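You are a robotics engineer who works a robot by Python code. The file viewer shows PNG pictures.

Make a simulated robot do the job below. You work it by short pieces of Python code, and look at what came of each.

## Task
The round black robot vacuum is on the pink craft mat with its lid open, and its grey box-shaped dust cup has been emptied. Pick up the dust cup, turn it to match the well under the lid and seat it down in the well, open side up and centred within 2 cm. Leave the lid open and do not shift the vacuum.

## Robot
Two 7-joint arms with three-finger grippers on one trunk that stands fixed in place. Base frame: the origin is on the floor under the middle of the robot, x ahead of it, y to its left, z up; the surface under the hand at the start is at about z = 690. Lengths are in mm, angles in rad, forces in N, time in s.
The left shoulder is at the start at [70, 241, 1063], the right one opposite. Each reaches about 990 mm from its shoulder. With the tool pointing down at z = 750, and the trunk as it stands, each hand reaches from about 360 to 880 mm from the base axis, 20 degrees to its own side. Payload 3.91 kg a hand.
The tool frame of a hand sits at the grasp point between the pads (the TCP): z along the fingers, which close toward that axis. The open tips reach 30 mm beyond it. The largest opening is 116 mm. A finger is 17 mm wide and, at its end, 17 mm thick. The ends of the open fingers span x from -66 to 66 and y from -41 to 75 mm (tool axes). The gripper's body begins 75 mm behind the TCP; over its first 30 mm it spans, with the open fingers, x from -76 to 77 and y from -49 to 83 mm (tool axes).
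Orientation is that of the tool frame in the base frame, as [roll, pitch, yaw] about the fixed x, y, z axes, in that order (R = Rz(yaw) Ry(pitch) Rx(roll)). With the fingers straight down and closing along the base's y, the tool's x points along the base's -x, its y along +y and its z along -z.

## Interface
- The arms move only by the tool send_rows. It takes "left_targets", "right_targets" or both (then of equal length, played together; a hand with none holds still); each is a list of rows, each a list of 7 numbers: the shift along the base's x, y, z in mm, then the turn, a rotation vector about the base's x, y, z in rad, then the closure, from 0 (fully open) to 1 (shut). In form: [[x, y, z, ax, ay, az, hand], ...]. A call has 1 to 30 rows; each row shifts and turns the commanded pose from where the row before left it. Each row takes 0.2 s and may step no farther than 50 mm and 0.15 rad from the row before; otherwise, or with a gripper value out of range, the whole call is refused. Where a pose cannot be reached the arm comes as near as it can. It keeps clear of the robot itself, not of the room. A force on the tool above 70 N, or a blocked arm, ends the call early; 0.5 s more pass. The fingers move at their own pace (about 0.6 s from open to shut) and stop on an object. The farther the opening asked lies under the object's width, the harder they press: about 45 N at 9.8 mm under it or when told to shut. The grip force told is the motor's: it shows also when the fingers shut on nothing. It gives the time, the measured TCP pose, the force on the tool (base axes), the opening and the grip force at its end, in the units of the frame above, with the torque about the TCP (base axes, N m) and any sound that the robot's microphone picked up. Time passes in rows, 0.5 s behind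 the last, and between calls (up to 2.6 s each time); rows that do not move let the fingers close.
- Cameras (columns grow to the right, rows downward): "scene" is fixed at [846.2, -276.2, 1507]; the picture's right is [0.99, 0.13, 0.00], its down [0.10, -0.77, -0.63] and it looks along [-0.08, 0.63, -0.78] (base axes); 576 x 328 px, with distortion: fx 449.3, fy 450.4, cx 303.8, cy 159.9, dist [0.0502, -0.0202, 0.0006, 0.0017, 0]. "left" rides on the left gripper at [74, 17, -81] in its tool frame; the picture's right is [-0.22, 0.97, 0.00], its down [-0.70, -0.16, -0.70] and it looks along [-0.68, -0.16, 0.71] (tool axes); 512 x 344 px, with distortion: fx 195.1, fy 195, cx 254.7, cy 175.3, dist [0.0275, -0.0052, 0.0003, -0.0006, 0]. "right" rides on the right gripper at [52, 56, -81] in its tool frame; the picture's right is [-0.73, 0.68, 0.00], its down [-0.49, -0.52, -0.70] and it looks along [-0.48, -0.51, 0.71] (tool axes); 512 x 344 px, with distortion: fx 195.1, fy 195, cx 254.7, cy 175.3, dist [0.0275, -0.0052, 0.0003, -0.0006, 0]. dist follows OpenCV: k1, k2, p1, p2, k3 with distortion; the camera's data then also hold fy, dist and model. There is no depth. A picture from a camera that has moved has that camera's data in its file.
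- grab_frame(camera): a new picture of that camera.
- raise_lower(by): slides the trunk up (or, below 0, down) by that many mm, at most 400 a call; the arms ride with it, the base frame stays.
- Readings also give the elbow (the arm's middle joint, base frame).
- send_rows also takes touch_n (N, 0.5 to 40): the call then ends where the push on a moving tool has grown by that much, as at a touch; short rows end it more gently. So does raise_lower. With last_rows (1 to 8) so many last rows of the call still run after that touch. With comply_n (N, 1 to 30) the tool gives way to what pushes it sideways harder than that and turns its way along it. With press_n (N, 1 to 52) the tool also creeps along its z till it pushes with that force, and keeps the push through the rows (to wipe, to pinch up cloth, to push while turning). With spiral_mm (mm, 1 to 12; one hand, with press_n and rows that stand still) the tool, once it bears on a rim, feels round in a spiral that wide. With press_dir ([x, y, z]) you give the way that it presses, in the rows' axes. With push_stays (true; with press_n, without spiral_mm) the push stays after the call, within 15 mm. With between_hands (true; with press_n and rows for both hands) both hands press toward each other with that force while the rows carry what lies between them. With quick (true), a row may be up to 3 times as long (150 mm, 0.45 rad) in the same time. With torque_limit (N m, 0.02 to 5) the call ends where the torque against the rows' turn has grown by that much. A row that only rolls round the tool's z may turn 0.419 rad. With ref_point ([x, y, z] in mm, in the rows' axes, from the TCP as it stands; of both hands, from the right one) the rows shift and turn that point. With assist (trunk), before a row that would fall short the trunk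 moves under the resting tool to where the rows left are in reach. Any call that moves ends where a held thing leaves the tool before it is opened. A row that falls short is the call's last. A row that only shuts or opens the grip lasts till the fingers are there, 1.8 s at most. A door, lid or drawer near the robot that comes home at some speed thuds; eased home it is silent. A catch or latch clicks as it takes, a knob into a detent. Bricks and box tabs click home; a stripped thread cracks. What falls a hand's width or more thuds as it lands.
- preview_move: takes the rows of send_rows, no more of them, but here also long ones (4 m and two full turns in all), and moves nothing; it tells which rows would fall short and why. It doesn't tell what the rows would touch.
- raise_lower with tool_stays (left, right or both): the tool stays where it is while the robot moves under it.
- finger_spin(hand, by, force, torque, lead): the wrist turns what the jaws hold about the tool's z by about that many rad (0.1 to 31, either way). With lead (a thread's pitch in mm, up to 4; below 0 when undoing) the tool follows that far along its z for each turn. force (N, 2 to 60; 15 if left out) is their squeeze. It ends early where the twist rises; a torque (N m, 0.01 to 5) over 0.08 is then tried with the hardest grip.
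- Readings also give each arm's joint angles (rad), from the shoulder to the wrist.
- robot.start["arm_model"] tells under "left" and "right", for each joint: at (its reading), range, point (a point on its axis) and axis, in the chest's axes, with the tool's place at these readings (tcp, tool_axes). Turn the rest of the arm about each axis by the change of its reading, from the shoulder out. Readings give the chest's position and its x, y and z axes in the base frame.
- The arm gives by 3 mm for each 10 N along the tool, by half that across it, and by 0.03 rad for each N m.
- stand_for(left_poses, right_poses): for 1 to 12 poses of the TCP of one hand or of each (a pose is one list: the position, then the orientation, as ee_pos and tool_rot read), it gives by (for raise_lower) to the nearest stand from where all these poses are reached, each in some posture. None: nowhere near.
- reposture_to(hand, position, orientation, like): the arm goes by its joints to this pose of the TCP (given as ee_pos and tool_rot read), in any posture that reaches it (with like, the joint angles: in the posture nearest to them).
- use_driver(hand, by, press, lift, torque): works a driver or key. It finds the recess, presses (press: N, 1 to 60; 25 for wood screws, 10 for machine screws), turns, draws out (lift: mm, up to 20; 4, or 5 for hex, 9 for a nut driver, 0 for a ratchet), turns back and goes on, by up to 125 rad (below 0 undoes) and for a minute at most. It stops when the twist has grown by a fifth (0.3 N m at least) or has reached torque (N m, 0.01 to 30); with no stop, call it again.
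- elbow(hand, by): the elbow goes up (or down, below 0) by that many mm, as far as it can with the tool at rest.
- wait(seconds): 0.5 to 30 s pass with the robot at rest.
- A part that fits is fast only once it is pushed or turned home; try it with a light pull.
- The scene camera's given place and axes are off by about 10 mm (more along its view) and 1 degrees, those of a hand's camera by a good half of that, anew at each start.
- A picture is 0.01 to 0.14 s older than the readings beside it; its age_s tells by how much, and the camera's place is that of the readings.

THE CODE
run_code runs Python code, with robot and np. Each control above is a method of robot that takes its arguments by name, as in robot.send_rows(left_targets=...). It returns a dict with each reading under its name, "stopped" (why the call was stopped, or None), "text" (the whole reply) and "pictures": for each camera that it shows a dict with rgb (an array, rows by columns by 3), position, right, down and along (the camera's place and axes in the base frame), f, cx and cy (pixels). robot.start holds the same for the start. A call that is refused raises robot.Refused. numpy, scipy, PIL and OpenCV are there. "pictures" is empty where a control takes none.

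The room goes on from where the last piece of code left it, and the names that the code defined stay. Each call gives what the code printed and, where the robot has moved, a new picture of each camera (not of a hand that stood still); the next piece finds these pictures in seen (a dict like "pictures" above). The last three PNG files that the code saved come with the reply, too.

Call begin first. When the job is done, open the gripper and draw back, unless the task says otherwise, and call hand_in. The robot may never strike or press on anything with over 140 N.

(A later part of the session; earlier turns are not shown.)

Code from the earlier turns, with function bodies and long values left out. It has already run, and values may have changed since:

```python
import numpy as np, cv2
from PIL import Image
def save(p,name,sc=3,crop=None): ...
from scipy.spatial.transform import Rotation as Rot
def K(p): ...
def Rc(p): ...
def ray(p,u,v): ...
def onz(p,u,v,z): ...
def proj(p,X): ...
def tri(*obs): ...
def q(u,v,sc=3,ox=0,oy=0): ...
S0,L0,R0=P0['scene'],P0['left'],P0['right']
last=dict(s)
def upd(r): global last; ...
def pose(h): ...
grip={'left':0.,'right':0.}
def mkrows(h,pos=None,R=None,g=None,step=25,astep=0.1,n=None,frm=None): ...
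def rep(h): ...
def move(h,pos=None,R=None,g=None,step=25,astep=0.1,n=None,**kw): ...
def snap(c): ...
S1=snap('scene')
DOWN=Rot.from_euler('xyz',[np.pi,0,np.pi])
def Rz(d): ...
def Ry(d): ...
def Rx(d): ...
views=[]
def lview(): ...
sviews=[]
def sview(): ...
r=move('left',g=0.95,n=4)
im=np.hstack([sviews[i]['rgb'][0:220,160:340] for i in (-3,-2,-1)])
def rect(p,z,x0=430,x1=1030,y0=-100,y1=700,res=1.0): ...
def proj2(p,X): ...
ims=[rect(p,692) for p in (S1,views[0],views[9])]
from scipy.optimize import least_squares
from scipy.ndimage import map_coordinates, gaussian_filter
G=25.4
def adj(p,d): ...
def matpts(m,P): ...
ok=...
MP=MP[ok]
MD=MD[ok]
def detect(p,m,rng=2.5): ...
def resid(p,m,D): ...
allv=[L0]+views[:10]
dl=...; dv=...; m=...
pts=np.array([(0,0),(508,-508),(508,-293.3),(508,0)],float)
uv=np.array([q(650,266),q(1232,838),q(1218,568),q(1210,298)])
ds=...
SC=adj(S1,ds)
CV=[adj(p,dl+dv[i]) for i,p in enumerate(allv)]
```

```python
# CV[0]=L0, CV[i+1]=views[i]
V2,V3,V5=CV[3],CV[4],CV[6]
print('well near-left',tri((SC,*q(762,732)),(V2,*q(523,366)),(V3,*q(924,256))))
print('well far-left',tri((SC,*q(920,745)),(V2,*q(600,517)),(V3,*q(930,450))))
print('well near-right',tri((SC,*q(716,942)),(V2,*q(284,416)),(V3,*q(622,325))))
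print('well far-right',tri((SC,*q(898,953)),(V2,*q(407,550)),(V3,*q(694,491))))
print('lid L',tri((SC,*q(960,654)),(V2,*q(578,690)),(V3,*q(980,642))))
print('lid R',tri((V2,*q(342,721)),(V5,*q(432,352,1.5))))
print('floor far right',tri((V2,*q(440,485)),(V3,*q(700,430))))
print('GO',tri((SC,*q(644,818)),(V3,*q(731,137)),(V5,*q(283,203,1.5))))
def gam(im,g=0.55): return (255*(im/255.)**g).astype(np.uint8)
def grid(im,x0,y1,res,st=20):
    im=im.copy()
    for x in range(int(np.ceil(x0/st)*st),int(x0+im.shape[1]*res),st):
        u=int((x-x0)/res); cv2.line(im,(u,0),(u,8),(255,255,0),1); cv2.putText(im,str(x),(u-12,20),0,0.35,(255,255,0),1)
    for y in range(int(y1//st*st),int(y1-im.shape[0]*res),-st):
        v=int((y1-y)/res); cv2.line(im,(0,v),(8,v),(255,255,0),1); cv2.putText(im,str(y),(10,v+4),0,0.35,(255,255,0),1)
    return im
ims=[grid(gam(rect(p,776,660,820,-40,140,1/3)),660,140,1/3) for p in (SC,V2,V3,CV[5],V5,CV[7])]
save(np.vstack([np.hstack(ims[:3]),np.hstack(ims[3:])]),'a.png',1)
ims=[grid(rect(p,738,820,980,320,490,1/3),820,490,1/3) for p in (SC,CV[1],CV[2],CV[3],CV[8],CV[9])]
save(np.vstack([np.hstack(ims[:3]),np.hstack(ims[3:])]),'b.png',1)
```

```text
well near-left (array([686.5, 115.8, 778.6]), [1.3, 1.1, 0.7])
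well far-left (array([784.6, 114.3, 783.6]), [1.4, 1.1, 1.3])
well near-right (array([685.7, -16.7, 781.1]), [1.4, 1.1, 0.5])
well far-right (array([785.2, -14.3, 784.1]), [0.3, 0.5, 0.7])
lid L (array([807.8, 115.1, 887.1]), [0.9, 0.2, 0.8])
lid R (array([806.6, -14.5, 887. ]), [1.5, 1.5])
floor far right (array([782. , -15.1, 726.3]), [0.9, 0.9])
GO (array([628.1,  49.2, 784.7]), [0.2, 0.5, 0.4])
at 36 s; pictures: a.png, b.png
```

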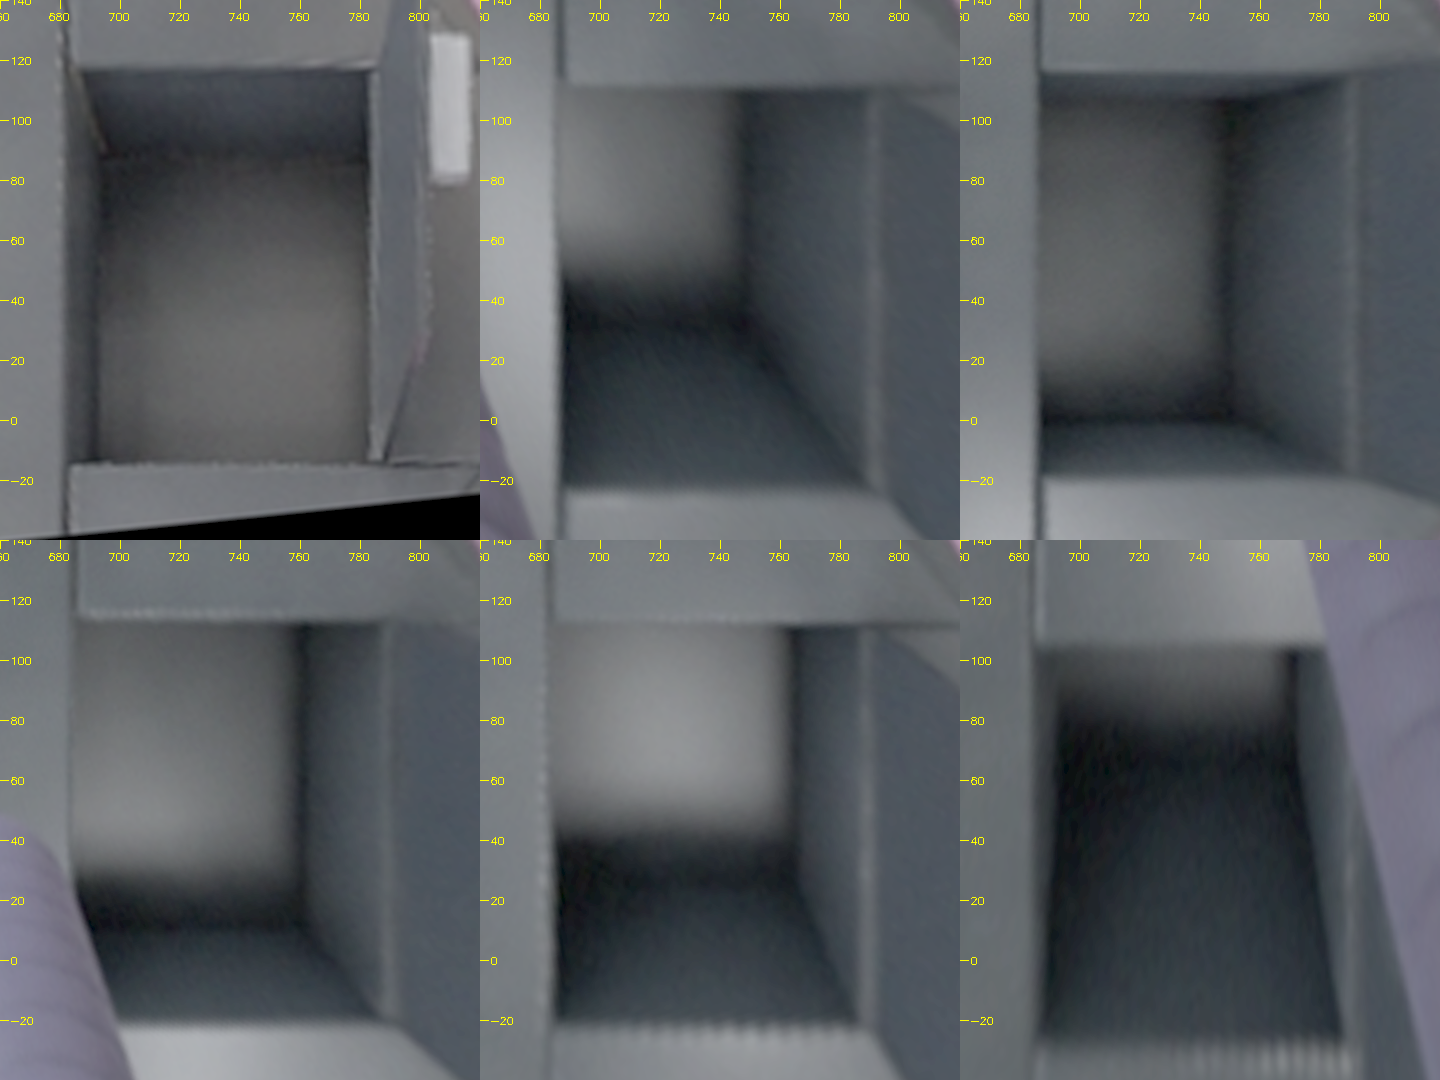

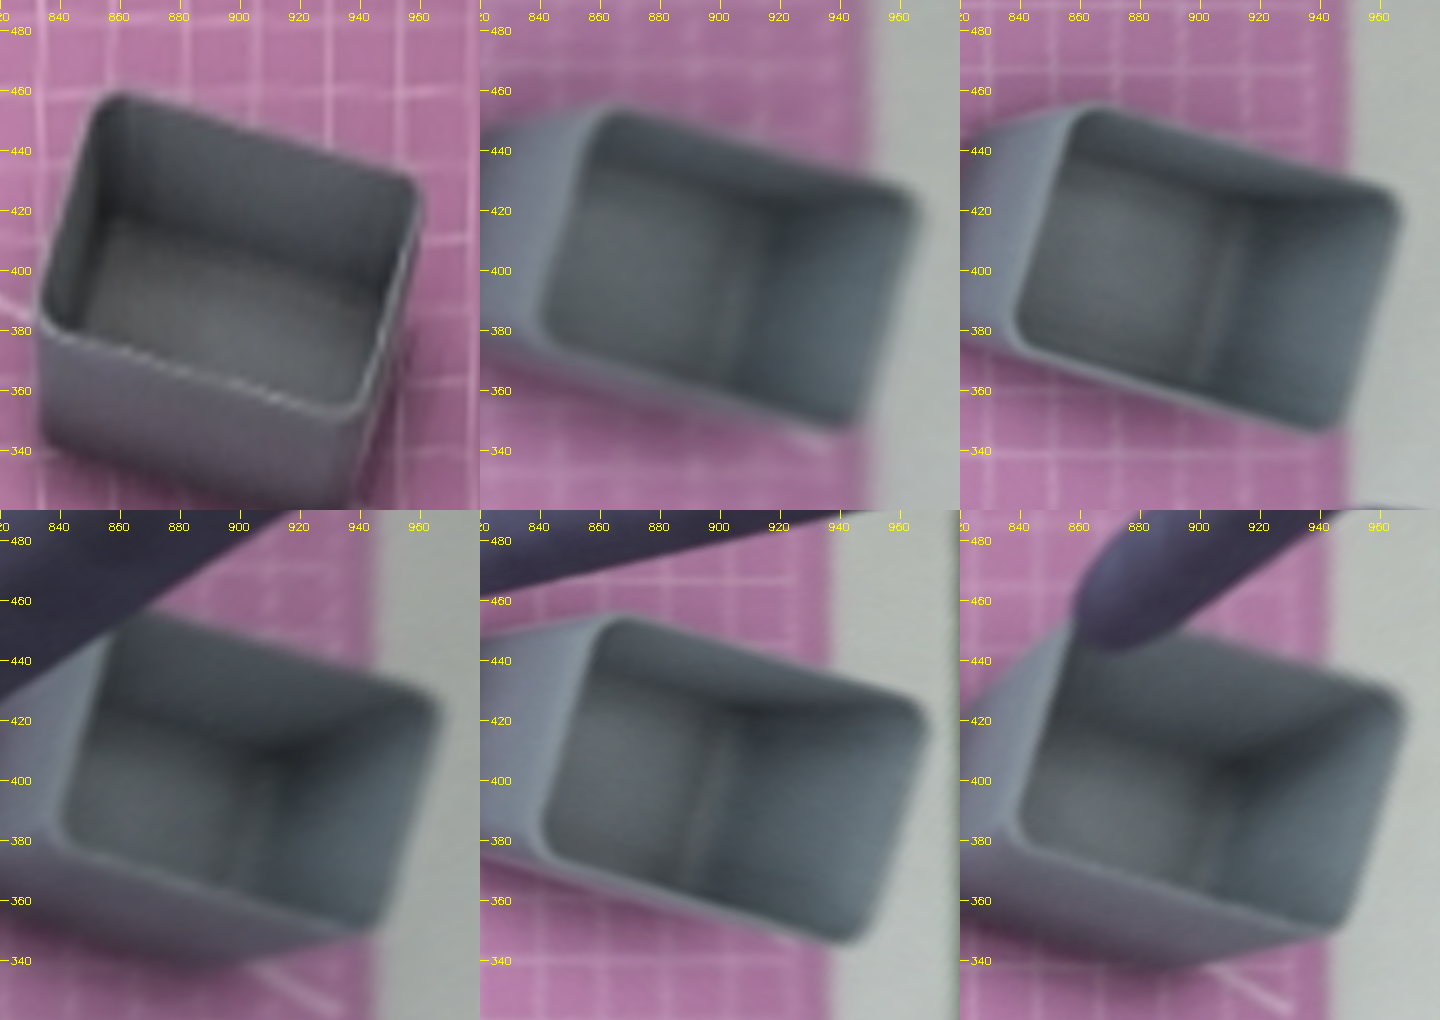

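```python
def rrect(L,W,r=10,n=6):
    pts=[]
    for cx,cy,a0 in ((L/2-r,W/2-r,0),(-L/2+r,W/2-r,90),(-L/2+r,-W/2+r,180),(L/2-r,-W/2+r,270)):
        for a in np.radians(np.linspace(a0,a0+90,n)): pts.append((cx+r*np.cos(a),cy+r*np.sin(a)))
    pts=np.array(pts+[pts[0]]); out=[]
    for a,b in zip(pts[:-1],pts[1:]):
        k=max(1,int(np.linalg.norm(b-a)/5)); out+=[a+(b-a)*i/k for i in range(k)]
    return np.array(out)
def place(P,c,yaw):
    return Rz(yaw).apply(np.c_[P,np.zeros(len(P))])+np.array(c)
def rectov(p,z,x0,x1,y0,y1,curves,res=1/3,g=1):
    im=gam(rect(p,z,x0,x1,y0,y1,res),g).copy()
    for C,col in curves:
        o=p['position']; Q=o+(C-o)*((z-o[2])/(C[:,2:3]-o[2]))
        for X in Q: cv2.circle(im,(int(round((X[0]-x0)/res)),int(round((y1-X[1])/res))),1,col,-1)
    return grid(im,x0,y1,res)
cup=dict(c=np.array([898.,402,742]),yaw=-16.2,L=115,W=85)
cv=[(place(rrect(115,85),cup['c'],cup['yaw']),(255,0,0)),(place(rrect(115,85),[898,402,692.5],cup['yaw']),(0,255,0))]
ims=[rectov(p,742,790,980,310,480,cv) for p in (SC,CV[1],CV[2],CV[3],CV[8],CV[9])]
save(np.vstack([np.hstack(ims[:3]),np.hstack(ims[3:])]),'b.png',1)
cv=[(place(rrect(101,131,0.1,2),[733.5,49.5,781],0.3),(255,0,0)),(place(rrect(101,131,0.1,2),[733.5,49.5,727],0.3),(0,255,0))]
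ims=[rectov(p,781,660,820,-40,140,cv,g=0.5) for p in (SC,V2,V3,CV[5],V5,CV[7])]
save(np.vstack([np.hstack(ims[:3]),np.hstack(ims[3:])]),'a.png',1)
# finger tips seen by scene camera
def fingers(tcp,R,w,zs=(21.5,)):
    r=w/2+8.5
    return np.array([tcp+R.apply([r*np.cos(a),r*np.sin(a),z]) for a in np.radians([90,210,330]) for z in zs])
ims=[]
for p in sviews[:6]:
    im=cv2.resize(p['rgb'],None,fx=4,fy=4,interpolation=cv2.INTER_CUBIC)
    F=fingers(*p['tcp'],p['w']); uv=(proj2(SC,F)+.5)*4-.5
    for X,u in zip(F,uv): cv2.circle(im,tuple(int(round(a)) for a in u),int(round(8.5*449*4/((X-SC['position'])@SC['along']))),(0,255,0),1)
    c=uv.mean(0).astype(int); ims.append(im[c[1]-200:c[1]+200,c[0]-250:c[0]+250])
save(np.vstack([np.hstack(ims[:3]),np.hstack(ims[3:])]),'c.png',1)
```

```text
at 36 s; pictures: b.png, a.png, c.png
```

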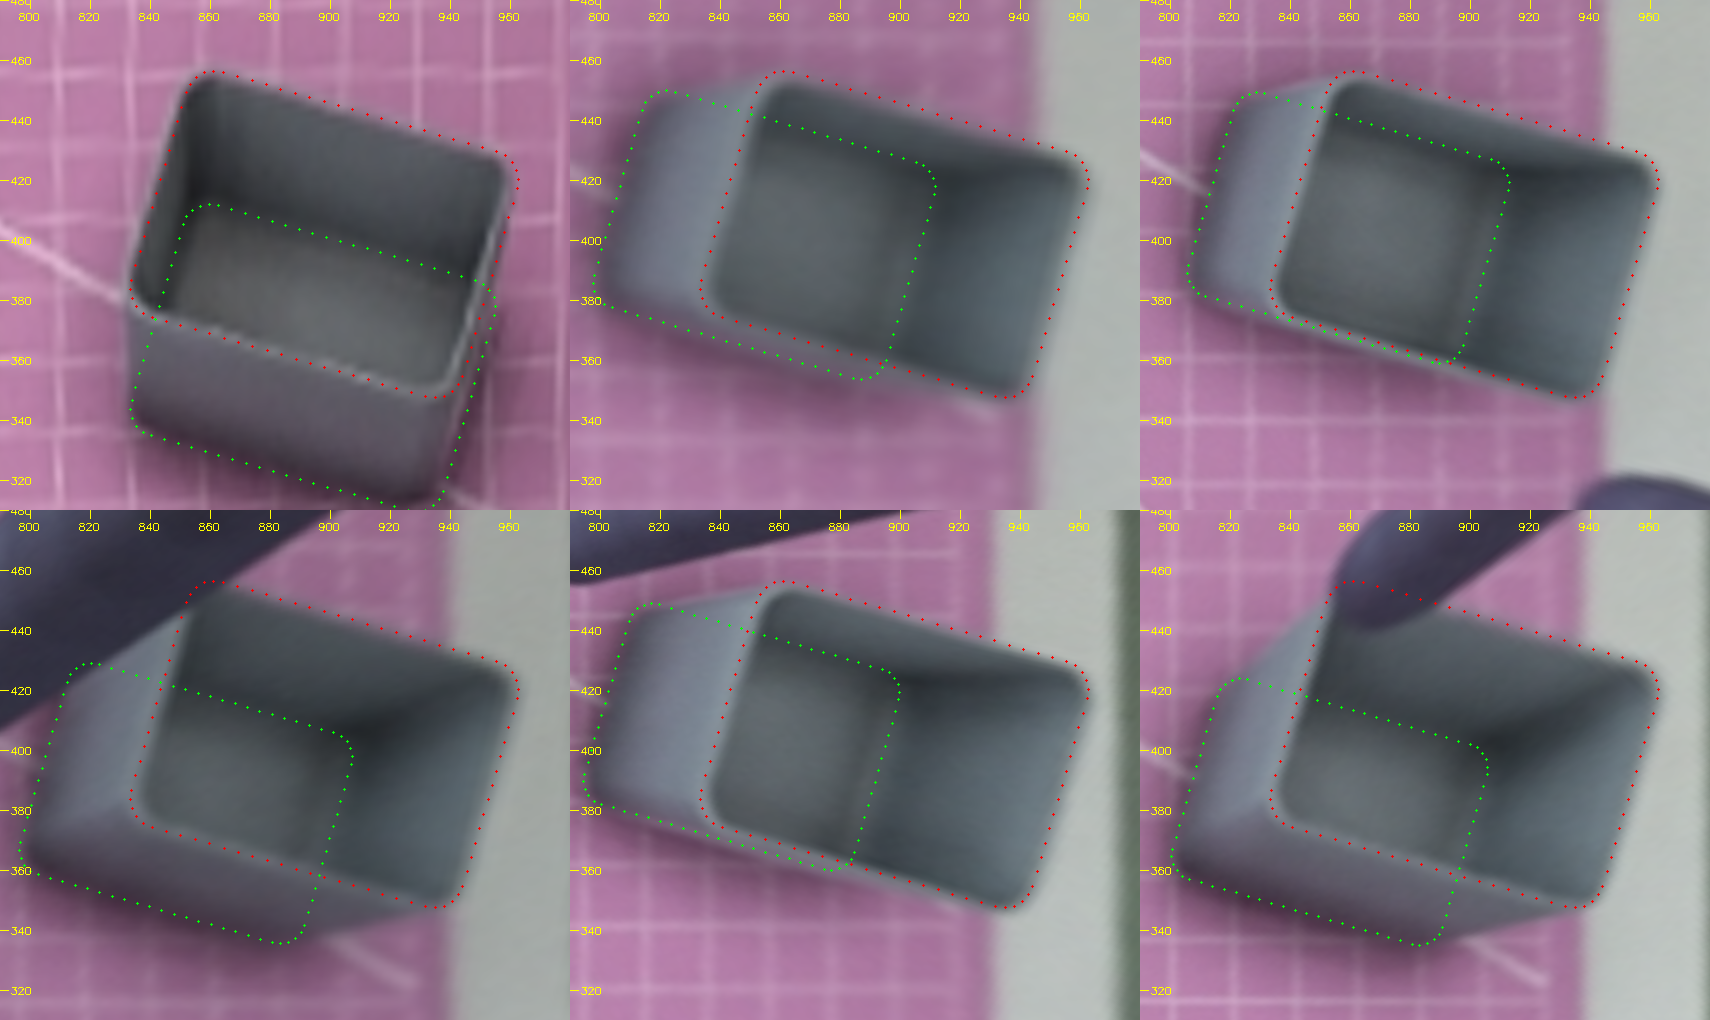

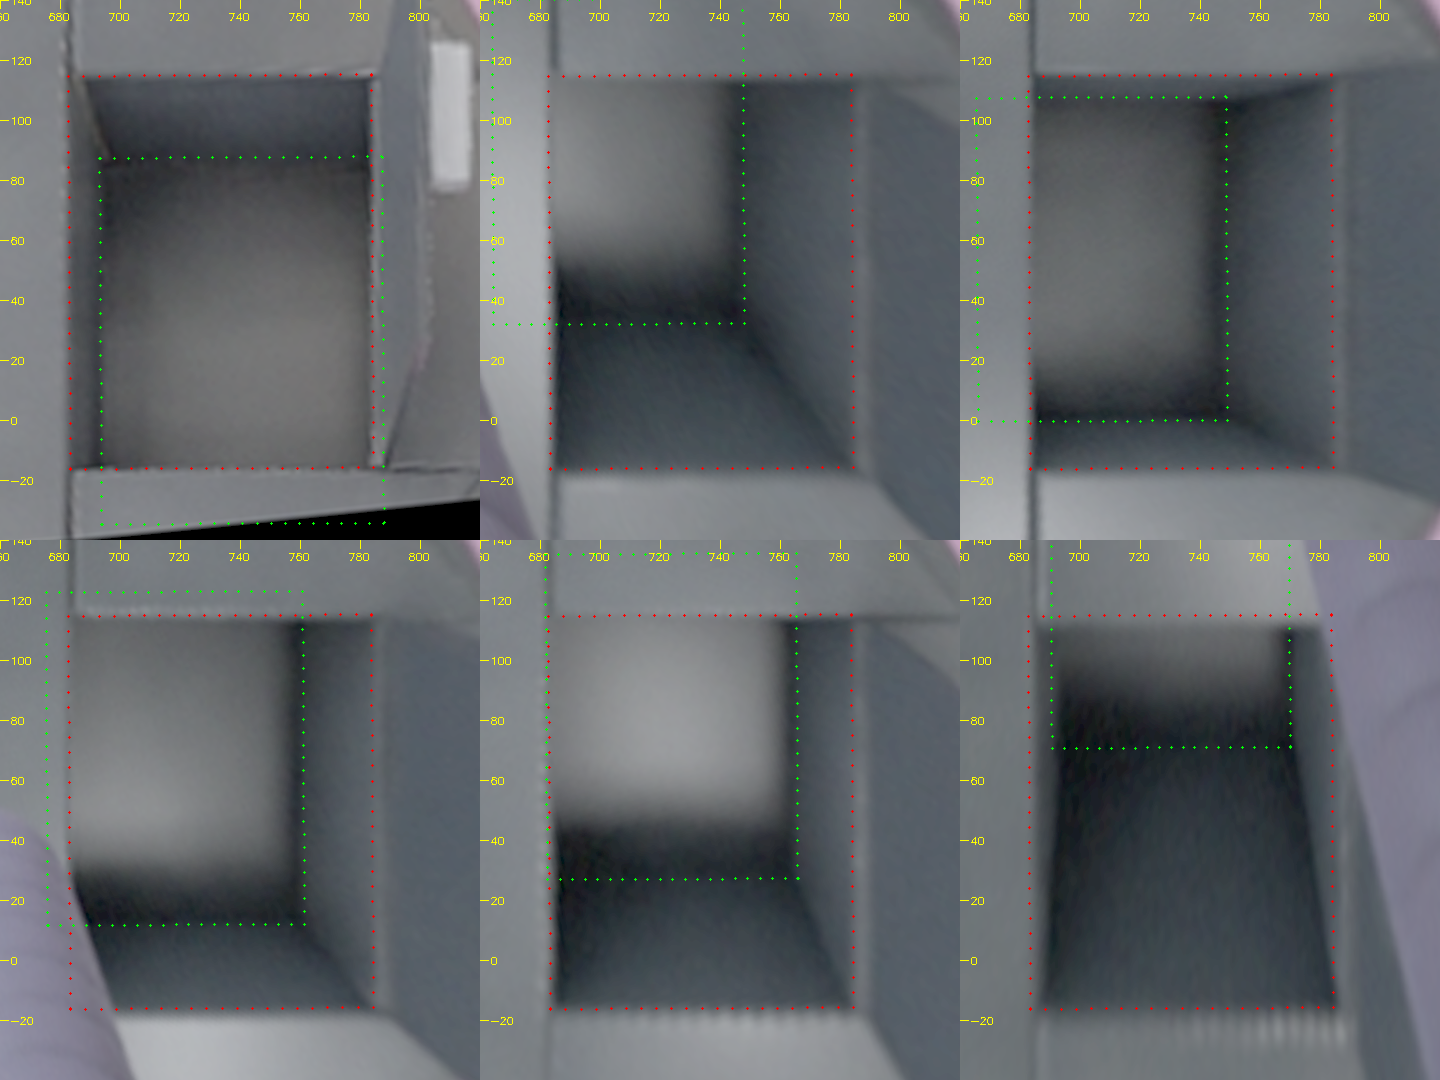

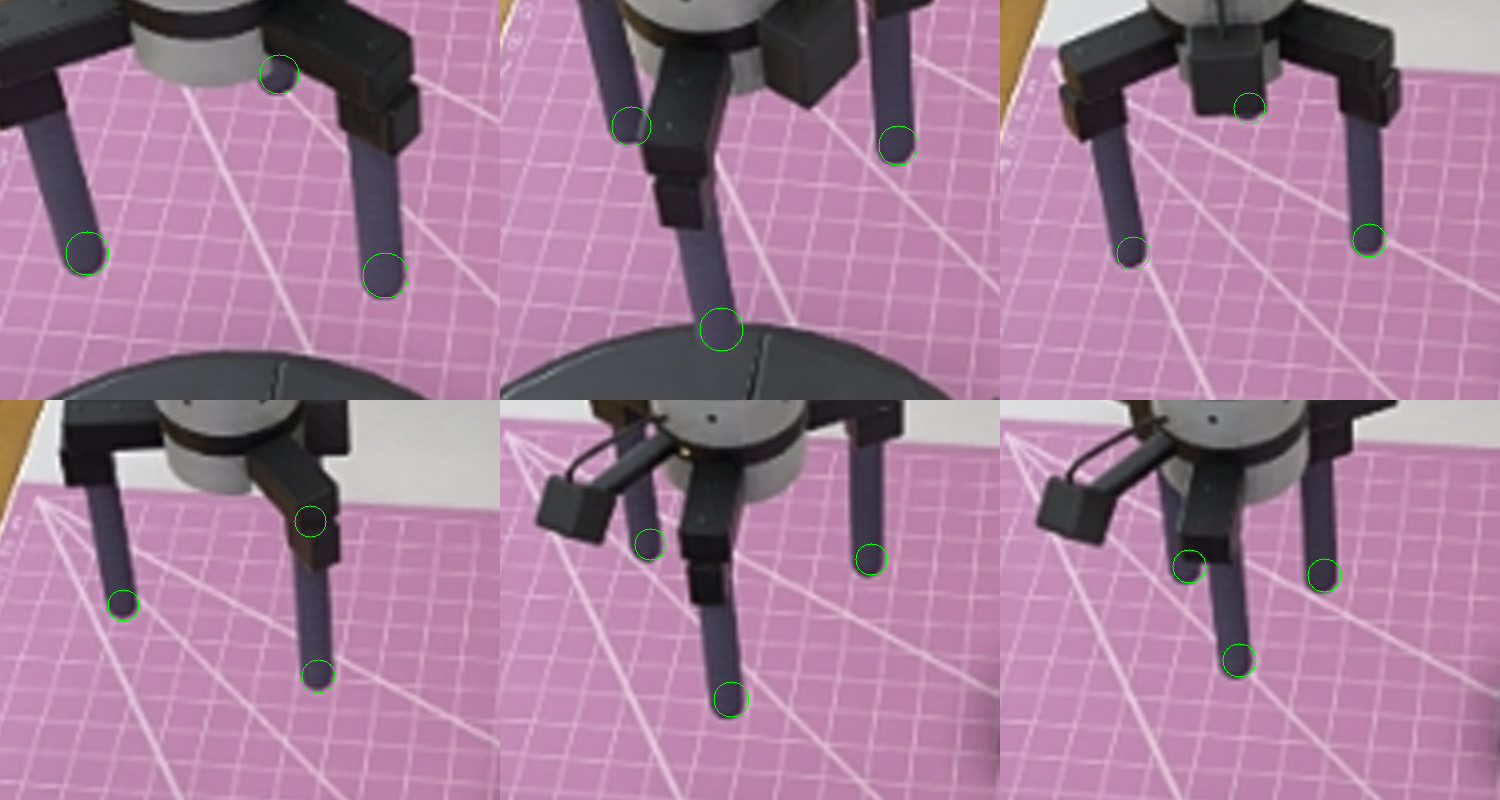

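```python
MAT=692.5
cc=np.array([898,401.,MAT]); yaw=-16.2
U=Rz(yaw).apply([1,0,0]); V=Rz(yaw).apply([0,1,0]); Z=np.array([0,0,1.])
Rp=Rz(yaw)*Ry(-27)*DOWN
tip=cc+2*U+(-41-4.0)*V+25*Z
Tp=tip-21.5*Rp.apply([0,0,1]); print(Tp)
g40=1-42/116
hov=Tp+[0,0,70]
rows=mkrows('left',hov,Rp,g40,n=8)+mkrows('left',Tp,Rp,g40,n=3,frm=(hov,Rp))
print(robot.preview_move(left_targets=rows)['text'])
Rw=Rz(90)*DOWN
print(robot.stand_for(left_poses=[[*map(float,Tp),*map(float,Rp.as_euler('xyz'))],[744,49,782,*map(float,Rw.as_euler('xyz'))],[744,49,880,*map(float,Rw.as_euler('xyz'))]]))
rows=mkrows('left',[720,330,900],Rw,n=3)+mkrows('left',[744,49,900],Rw,n=6,frm=(np.array([720,330,900.]),Rw))+mkrows('left',[744,49,780],Rw,n=4,frm=(np.array([744,49,900.]),Rw))
print(robot.preview_move(left_targets=rows)['text'])
```

```text
[877.99275708 359.95197713 736.65664027]
every row is in reach
{'stopped': None, 'text': 'by: None', 'by': None, 'pictures': {}}
every row is in reach
at 36 s; pictures: scene
```

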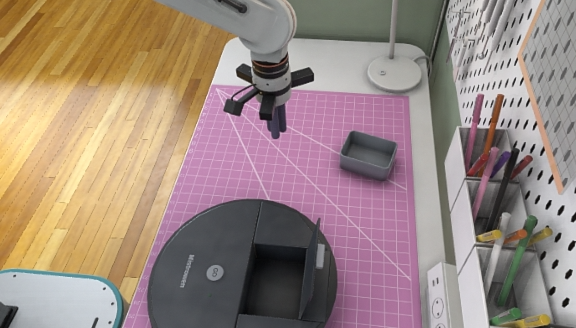

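```python
r=move('left',[800,360,860],Rp,g40)
r=move('left',hov,Rp,step=15)
def cl(p): return adj(p,dl)
def cs(p): return adj(p,ds)
def ov(p,curves,sc=3,crop=None,g=1,balls=None):
    im=cv2.resize(gam(p['rgb'],g),None,fx=sc,fy=sc,interpolation=cv2.INTER_CUBIC)
    for C,col in curves:
        for u in (proj2(p,C)+.5)*sc-.5:
            if np.all(np.abs(u)<5000): cv2.circle(im,(int(round(u[0])),int(round(u[1]))),1,col,-1)
    if balls is not None:
        for X,u in zip(balls,(proj2(p,balls)+.5)*sc-.5):
            cv2.circle(im,tuple(int(round(a)) for a in u),int(round(8.5*p['f']*sc/((X-p['position'])@p['along']))),(0,255,0),1)
    if crop: im=im[crop[1]*sc:crop[3]*sc,crop[0]*sc:crop[2]*sc]
    return im
def put(im,name): Image.fromarray(np.ascontiguousarray(im)).save(name)
p=cl(lview()); sp=cs(sview()); rep('left')
rim=place(rrect(115,86),[898,401,742.5],yaw)
put(ov(p,[(rim,(255,0,0))]),'a.png')
put(ov(sp,[(rim,(255,0,0))],5,(230,40,450,220),balls=fingers(*pose('left'),last['left_gripper_width'])),'b.png')
```

```text
left pos [802.0, 359.2, 858.3] rot [-3.142, 0.471, 2.859] F [0.8, 0.5, -0.9] T [-0.03, 0.03, 0.01] w 42.2 gf 0.0 j [2.25, 0.396, 0.133, 1.295, -0.03, -0.621, -0.286] elb [356.1, 380.0, 1251.9] stopped None
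left pos [876.1, 361.6, 808.3] rot [-3.142, 0.471, 2.859] F [-0.2, 0.5, 0.0] T [0.02, 0.01, 0.03] w 42.2 gf 0.0 j [1.92, 0.339, 0.253, 0.831, 0.056, -0.796, -0.286] elb [413.5, 356.1, 1154.4] stopped None
left pos [876.4, 361.2, 806.8] rot [-3.142, 0.471, 2.859] F [1.5, 0.0, 0.3] T [0.0, 0.02, 0.0] w 42.2 gf 0.1 j [1.92, 0.34, 0.253, 0.833, 0.056, -0.794, -0.286] elb [411.2, 357.4, 1152.2] stopped None
at 43 s; pictures: scene, left, a.png, b.png
```

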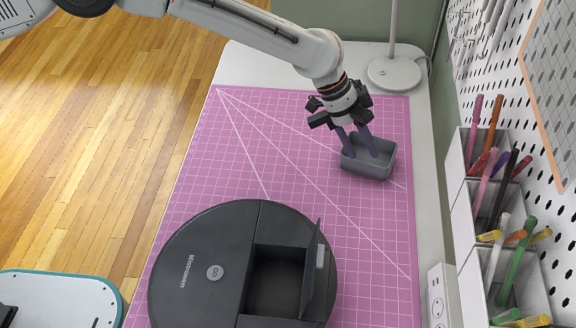

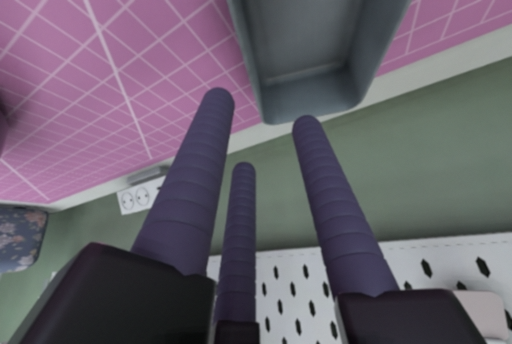

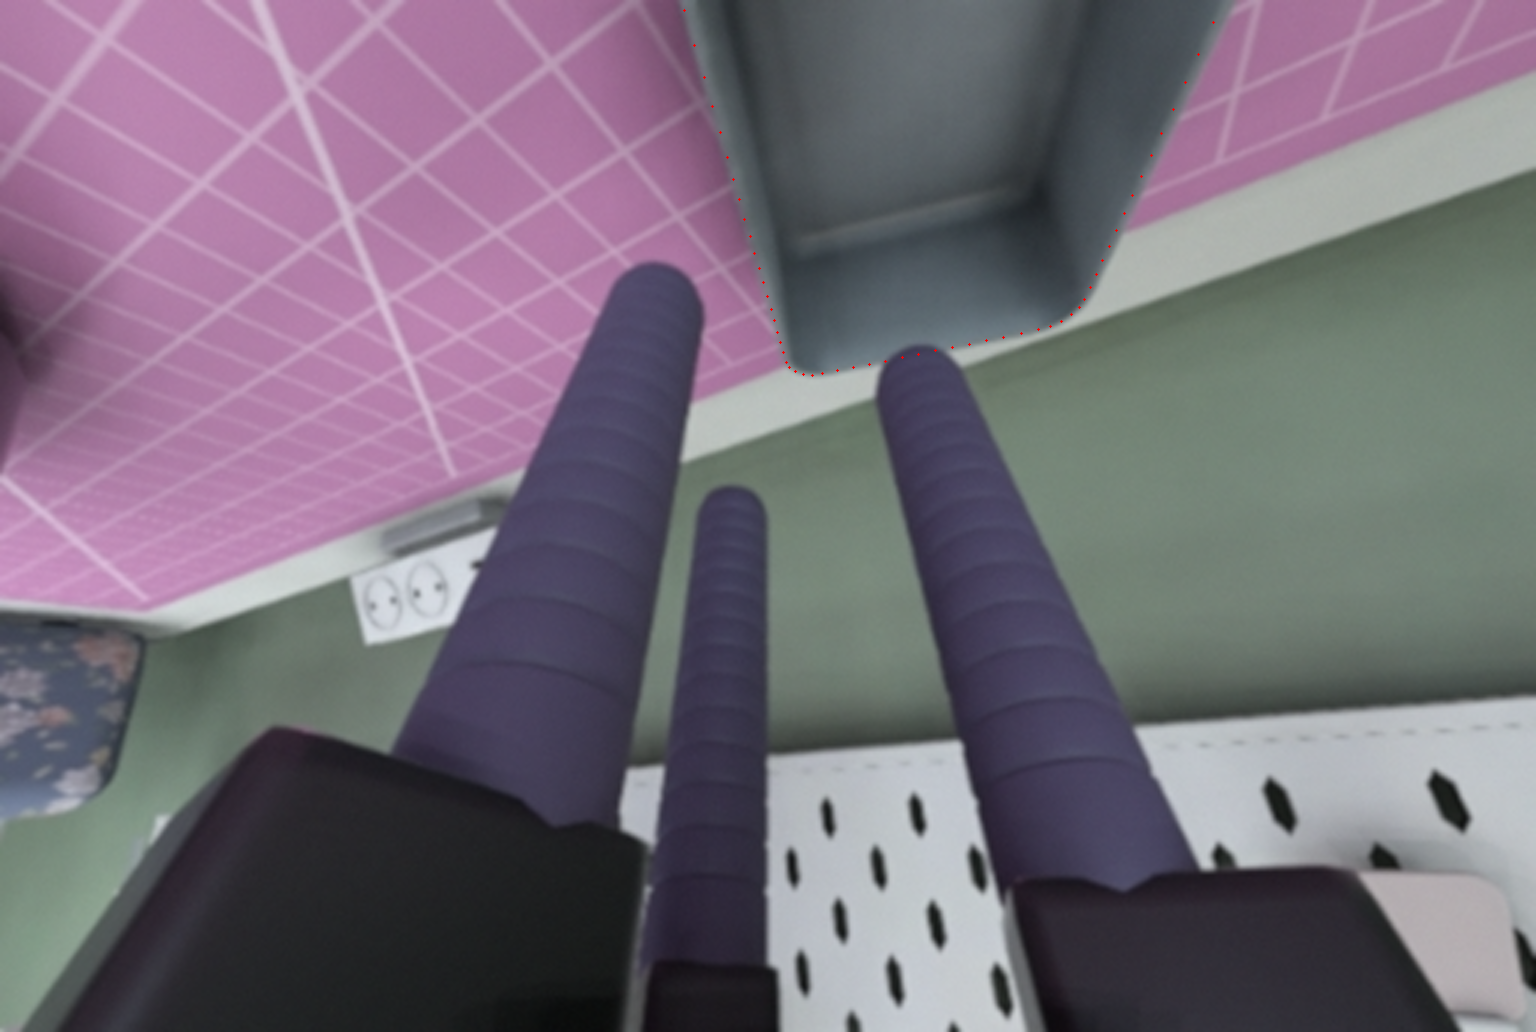

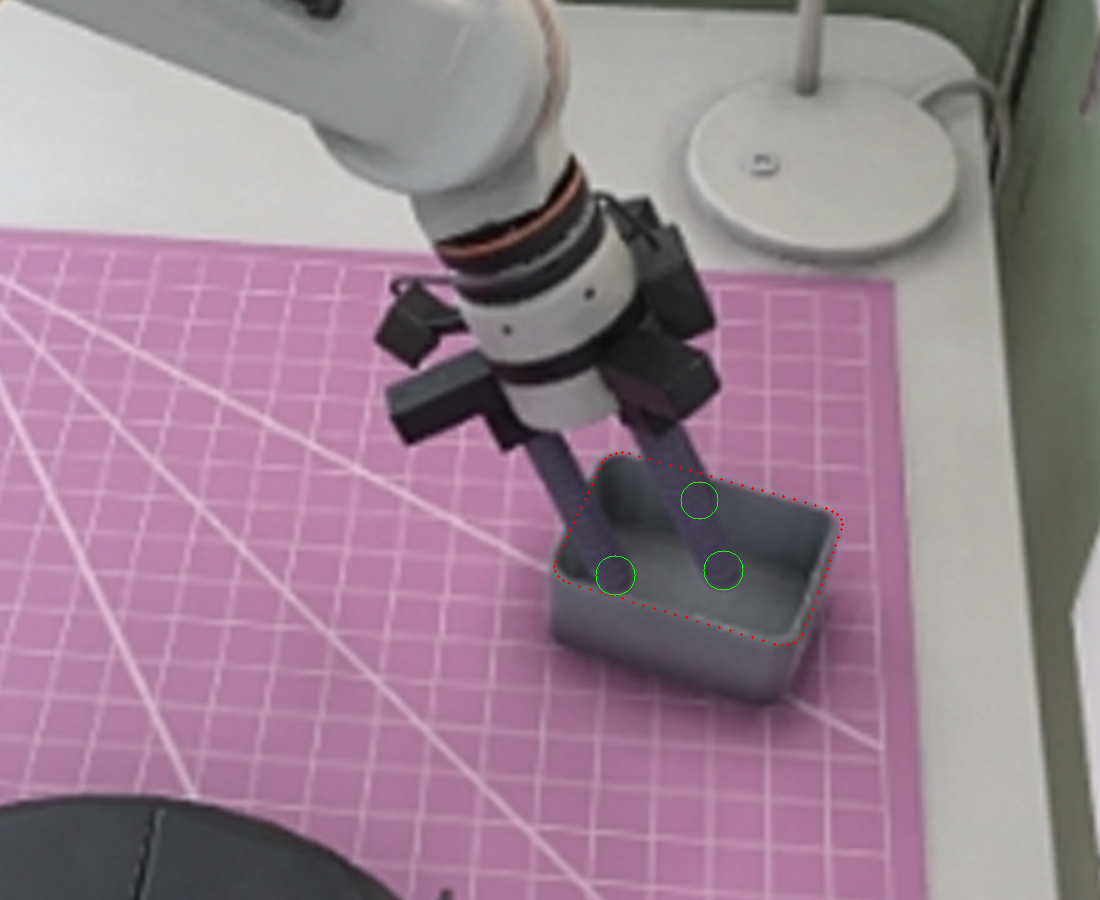

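```python
r=move('left',Tp,Rp,step=5,touch_n=4)
p=cl(lview()); sp=cs(sview()); rep('left')
put(ov(p,[(rim,(255,0,0))]),'a.png')
put(ov(sp,[(rim,(255,0,0))],5,(230,40,450,220),balls=fingers(*pose('left'),last['left_gripper_width'])),'b.png')
```

```text
left pos [880.2, 359.4, 735.6] rot [-3.142, 0.471, 2.859] F [0.6, -0.3, -1.0] T [0.0, 0.0, 0.02] w 42.2 gf 0.0 j [1.766, 0.326, 0.286, 0.735, 0.063, -0.737, -0.34] elb [423.9, 352.8, 1101.6] stopped None
left pos [880.0, 359.2, 735.7] rot [-3.142, 0.471, 2.859] F [-0.1, 0.3, 0.8] T [-0.03, 0.01, -0.02] w 42.2 gf 0.0 j [1.768, 0.326, 0.286, 0.737, 0.063, -0.737, -0.34] elb [423.9, 352.8, 1101.6] stopped None
at 47 s; pictures: scene, left, a.png, b.png
```

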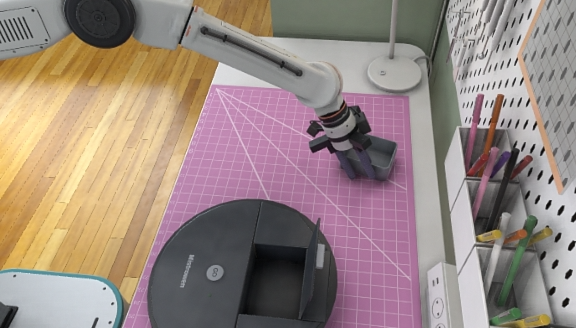

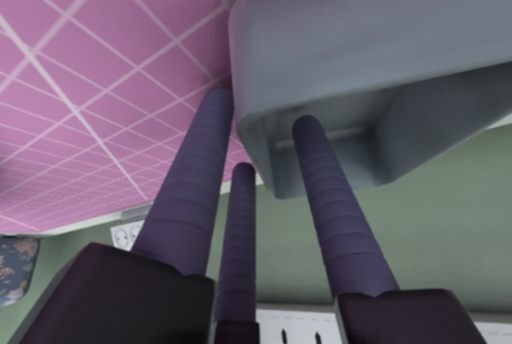

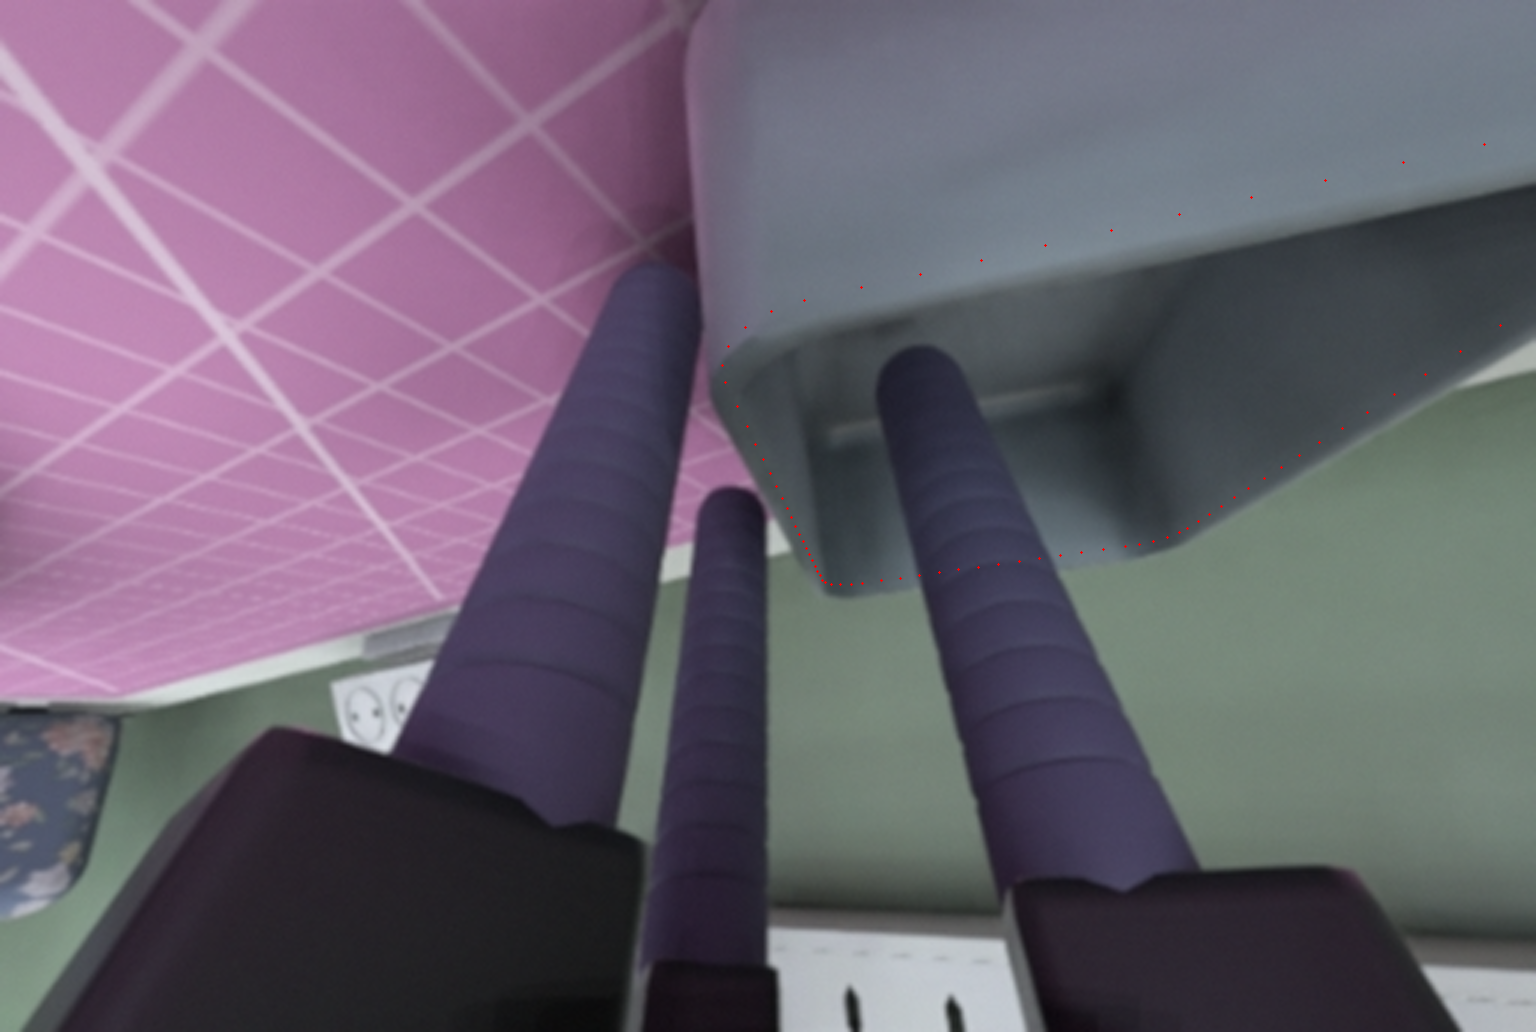

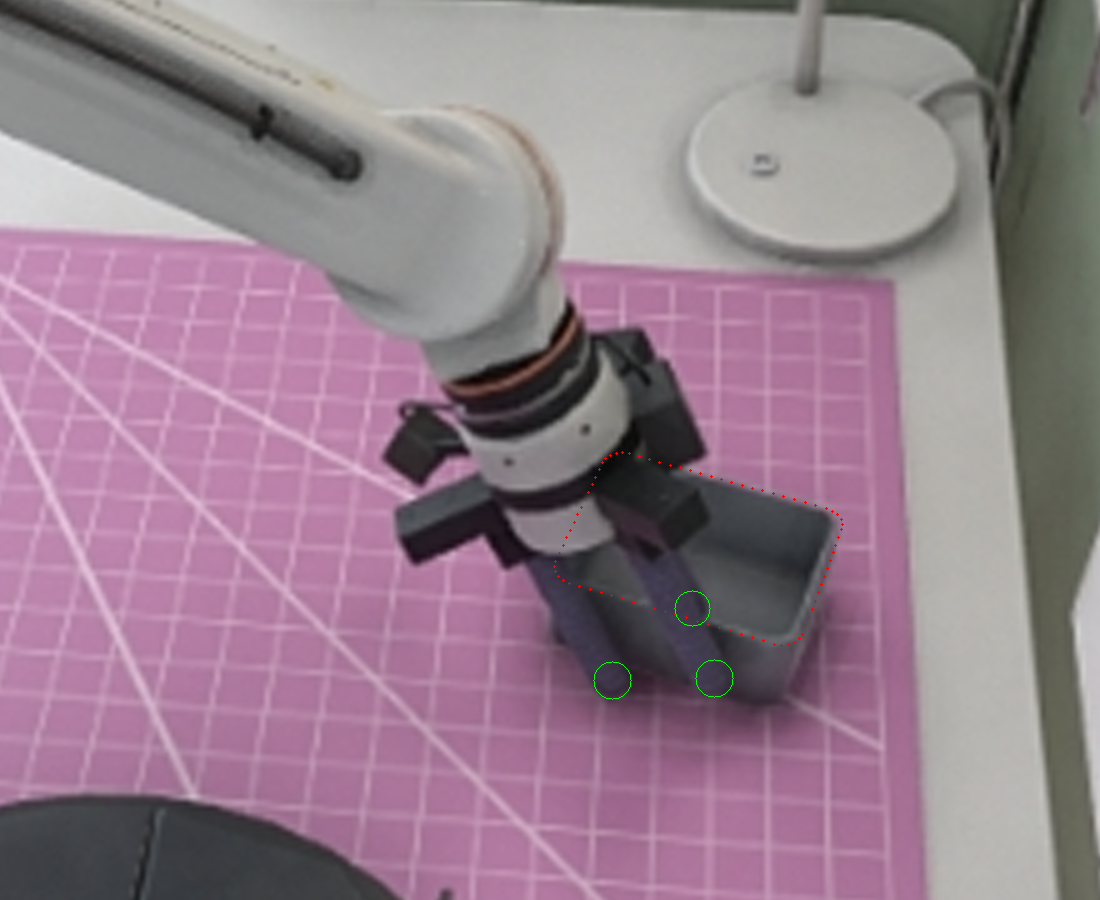

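```python
rows=[[0,0,0,0,0,0,float(g)] for g in list(np.linspace(g40,1,8))+[1,1,1]]
r=upd(robot.send_rows(left_targets=rows)); grip['left']=1.0
print(r['text'])
p=cl(lview()); sp=cs(sview()); rep('left')
put(ov(p,[(rim,(255,0,0))]),'a.png')
put(ov(sp,[(rim,(255,0,0))],5,(230,40,450,220),balls=fingers(*pose('left'),last['left_gripper_width'])),'b.png')
```

```text
t: 50.1
left_ee_pos: [879.2, 358.9, 736.9]
left_tool_rot: [3.14, 0.468, 2.858]
left_force: [0.1, -0.4, 0.5]
left_mean force: [-0.05, -0.06, 0.11]
left_ft_torque: [-0.02, -0.07, 0.0]
left_gripper_width: 8.8
left_finger_force: 44.7
left_joint angles: [1.77, 0.326, 0.283, 0.74, 0.061, -0.737, -0.339]
left_elbow: [423.2, 352.9, 1102.8]
right_ee_pos: [479.7, -300.5, 1059.4]
right_tool_rot: [-3.139, -0.001, 3.14]
right_force: [1.4, 1.3, 0.0]
right_mean force: [-0.11, -0.01, -0.06]
right_ft_torque: [-0.01, -0.02, 0.01]
right_gripper_width: 116.1
right_finger_force: 0.1
right_joint angles: [2.976, 0.827, 0.443, 1.998, -0.293, -1.731, 1.143]
right_elbow: [142.3, -503.7, 1313.4]
left joints allow a turn about the tool's z of: [2.967, -3.665]
trunk travel left (down, up): [-600.0, 240.0]
chest position: [5.1, -0.1, 1063.5]
chest axes: [[1.0, 0.0, -0.0042], [0.0, 1.0, 0.0003], [0.0042, -0.0003, 1.0]]
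left pos [879.2, 358.9, 736.9] rot [3.14, 0.468, 2.858] F [-0.9, -0.7, 0.8] T [-0.04, -0.02, 0.02] w 8.8 gf 45.5 j [1.77, 0.326, 0.283, 0.74, 0.061, -0.737, -0.339] elb [423.2, 352.9, 1102.8] stopped None
at 51 s; pictures: scene, left, a.png, b.png
```

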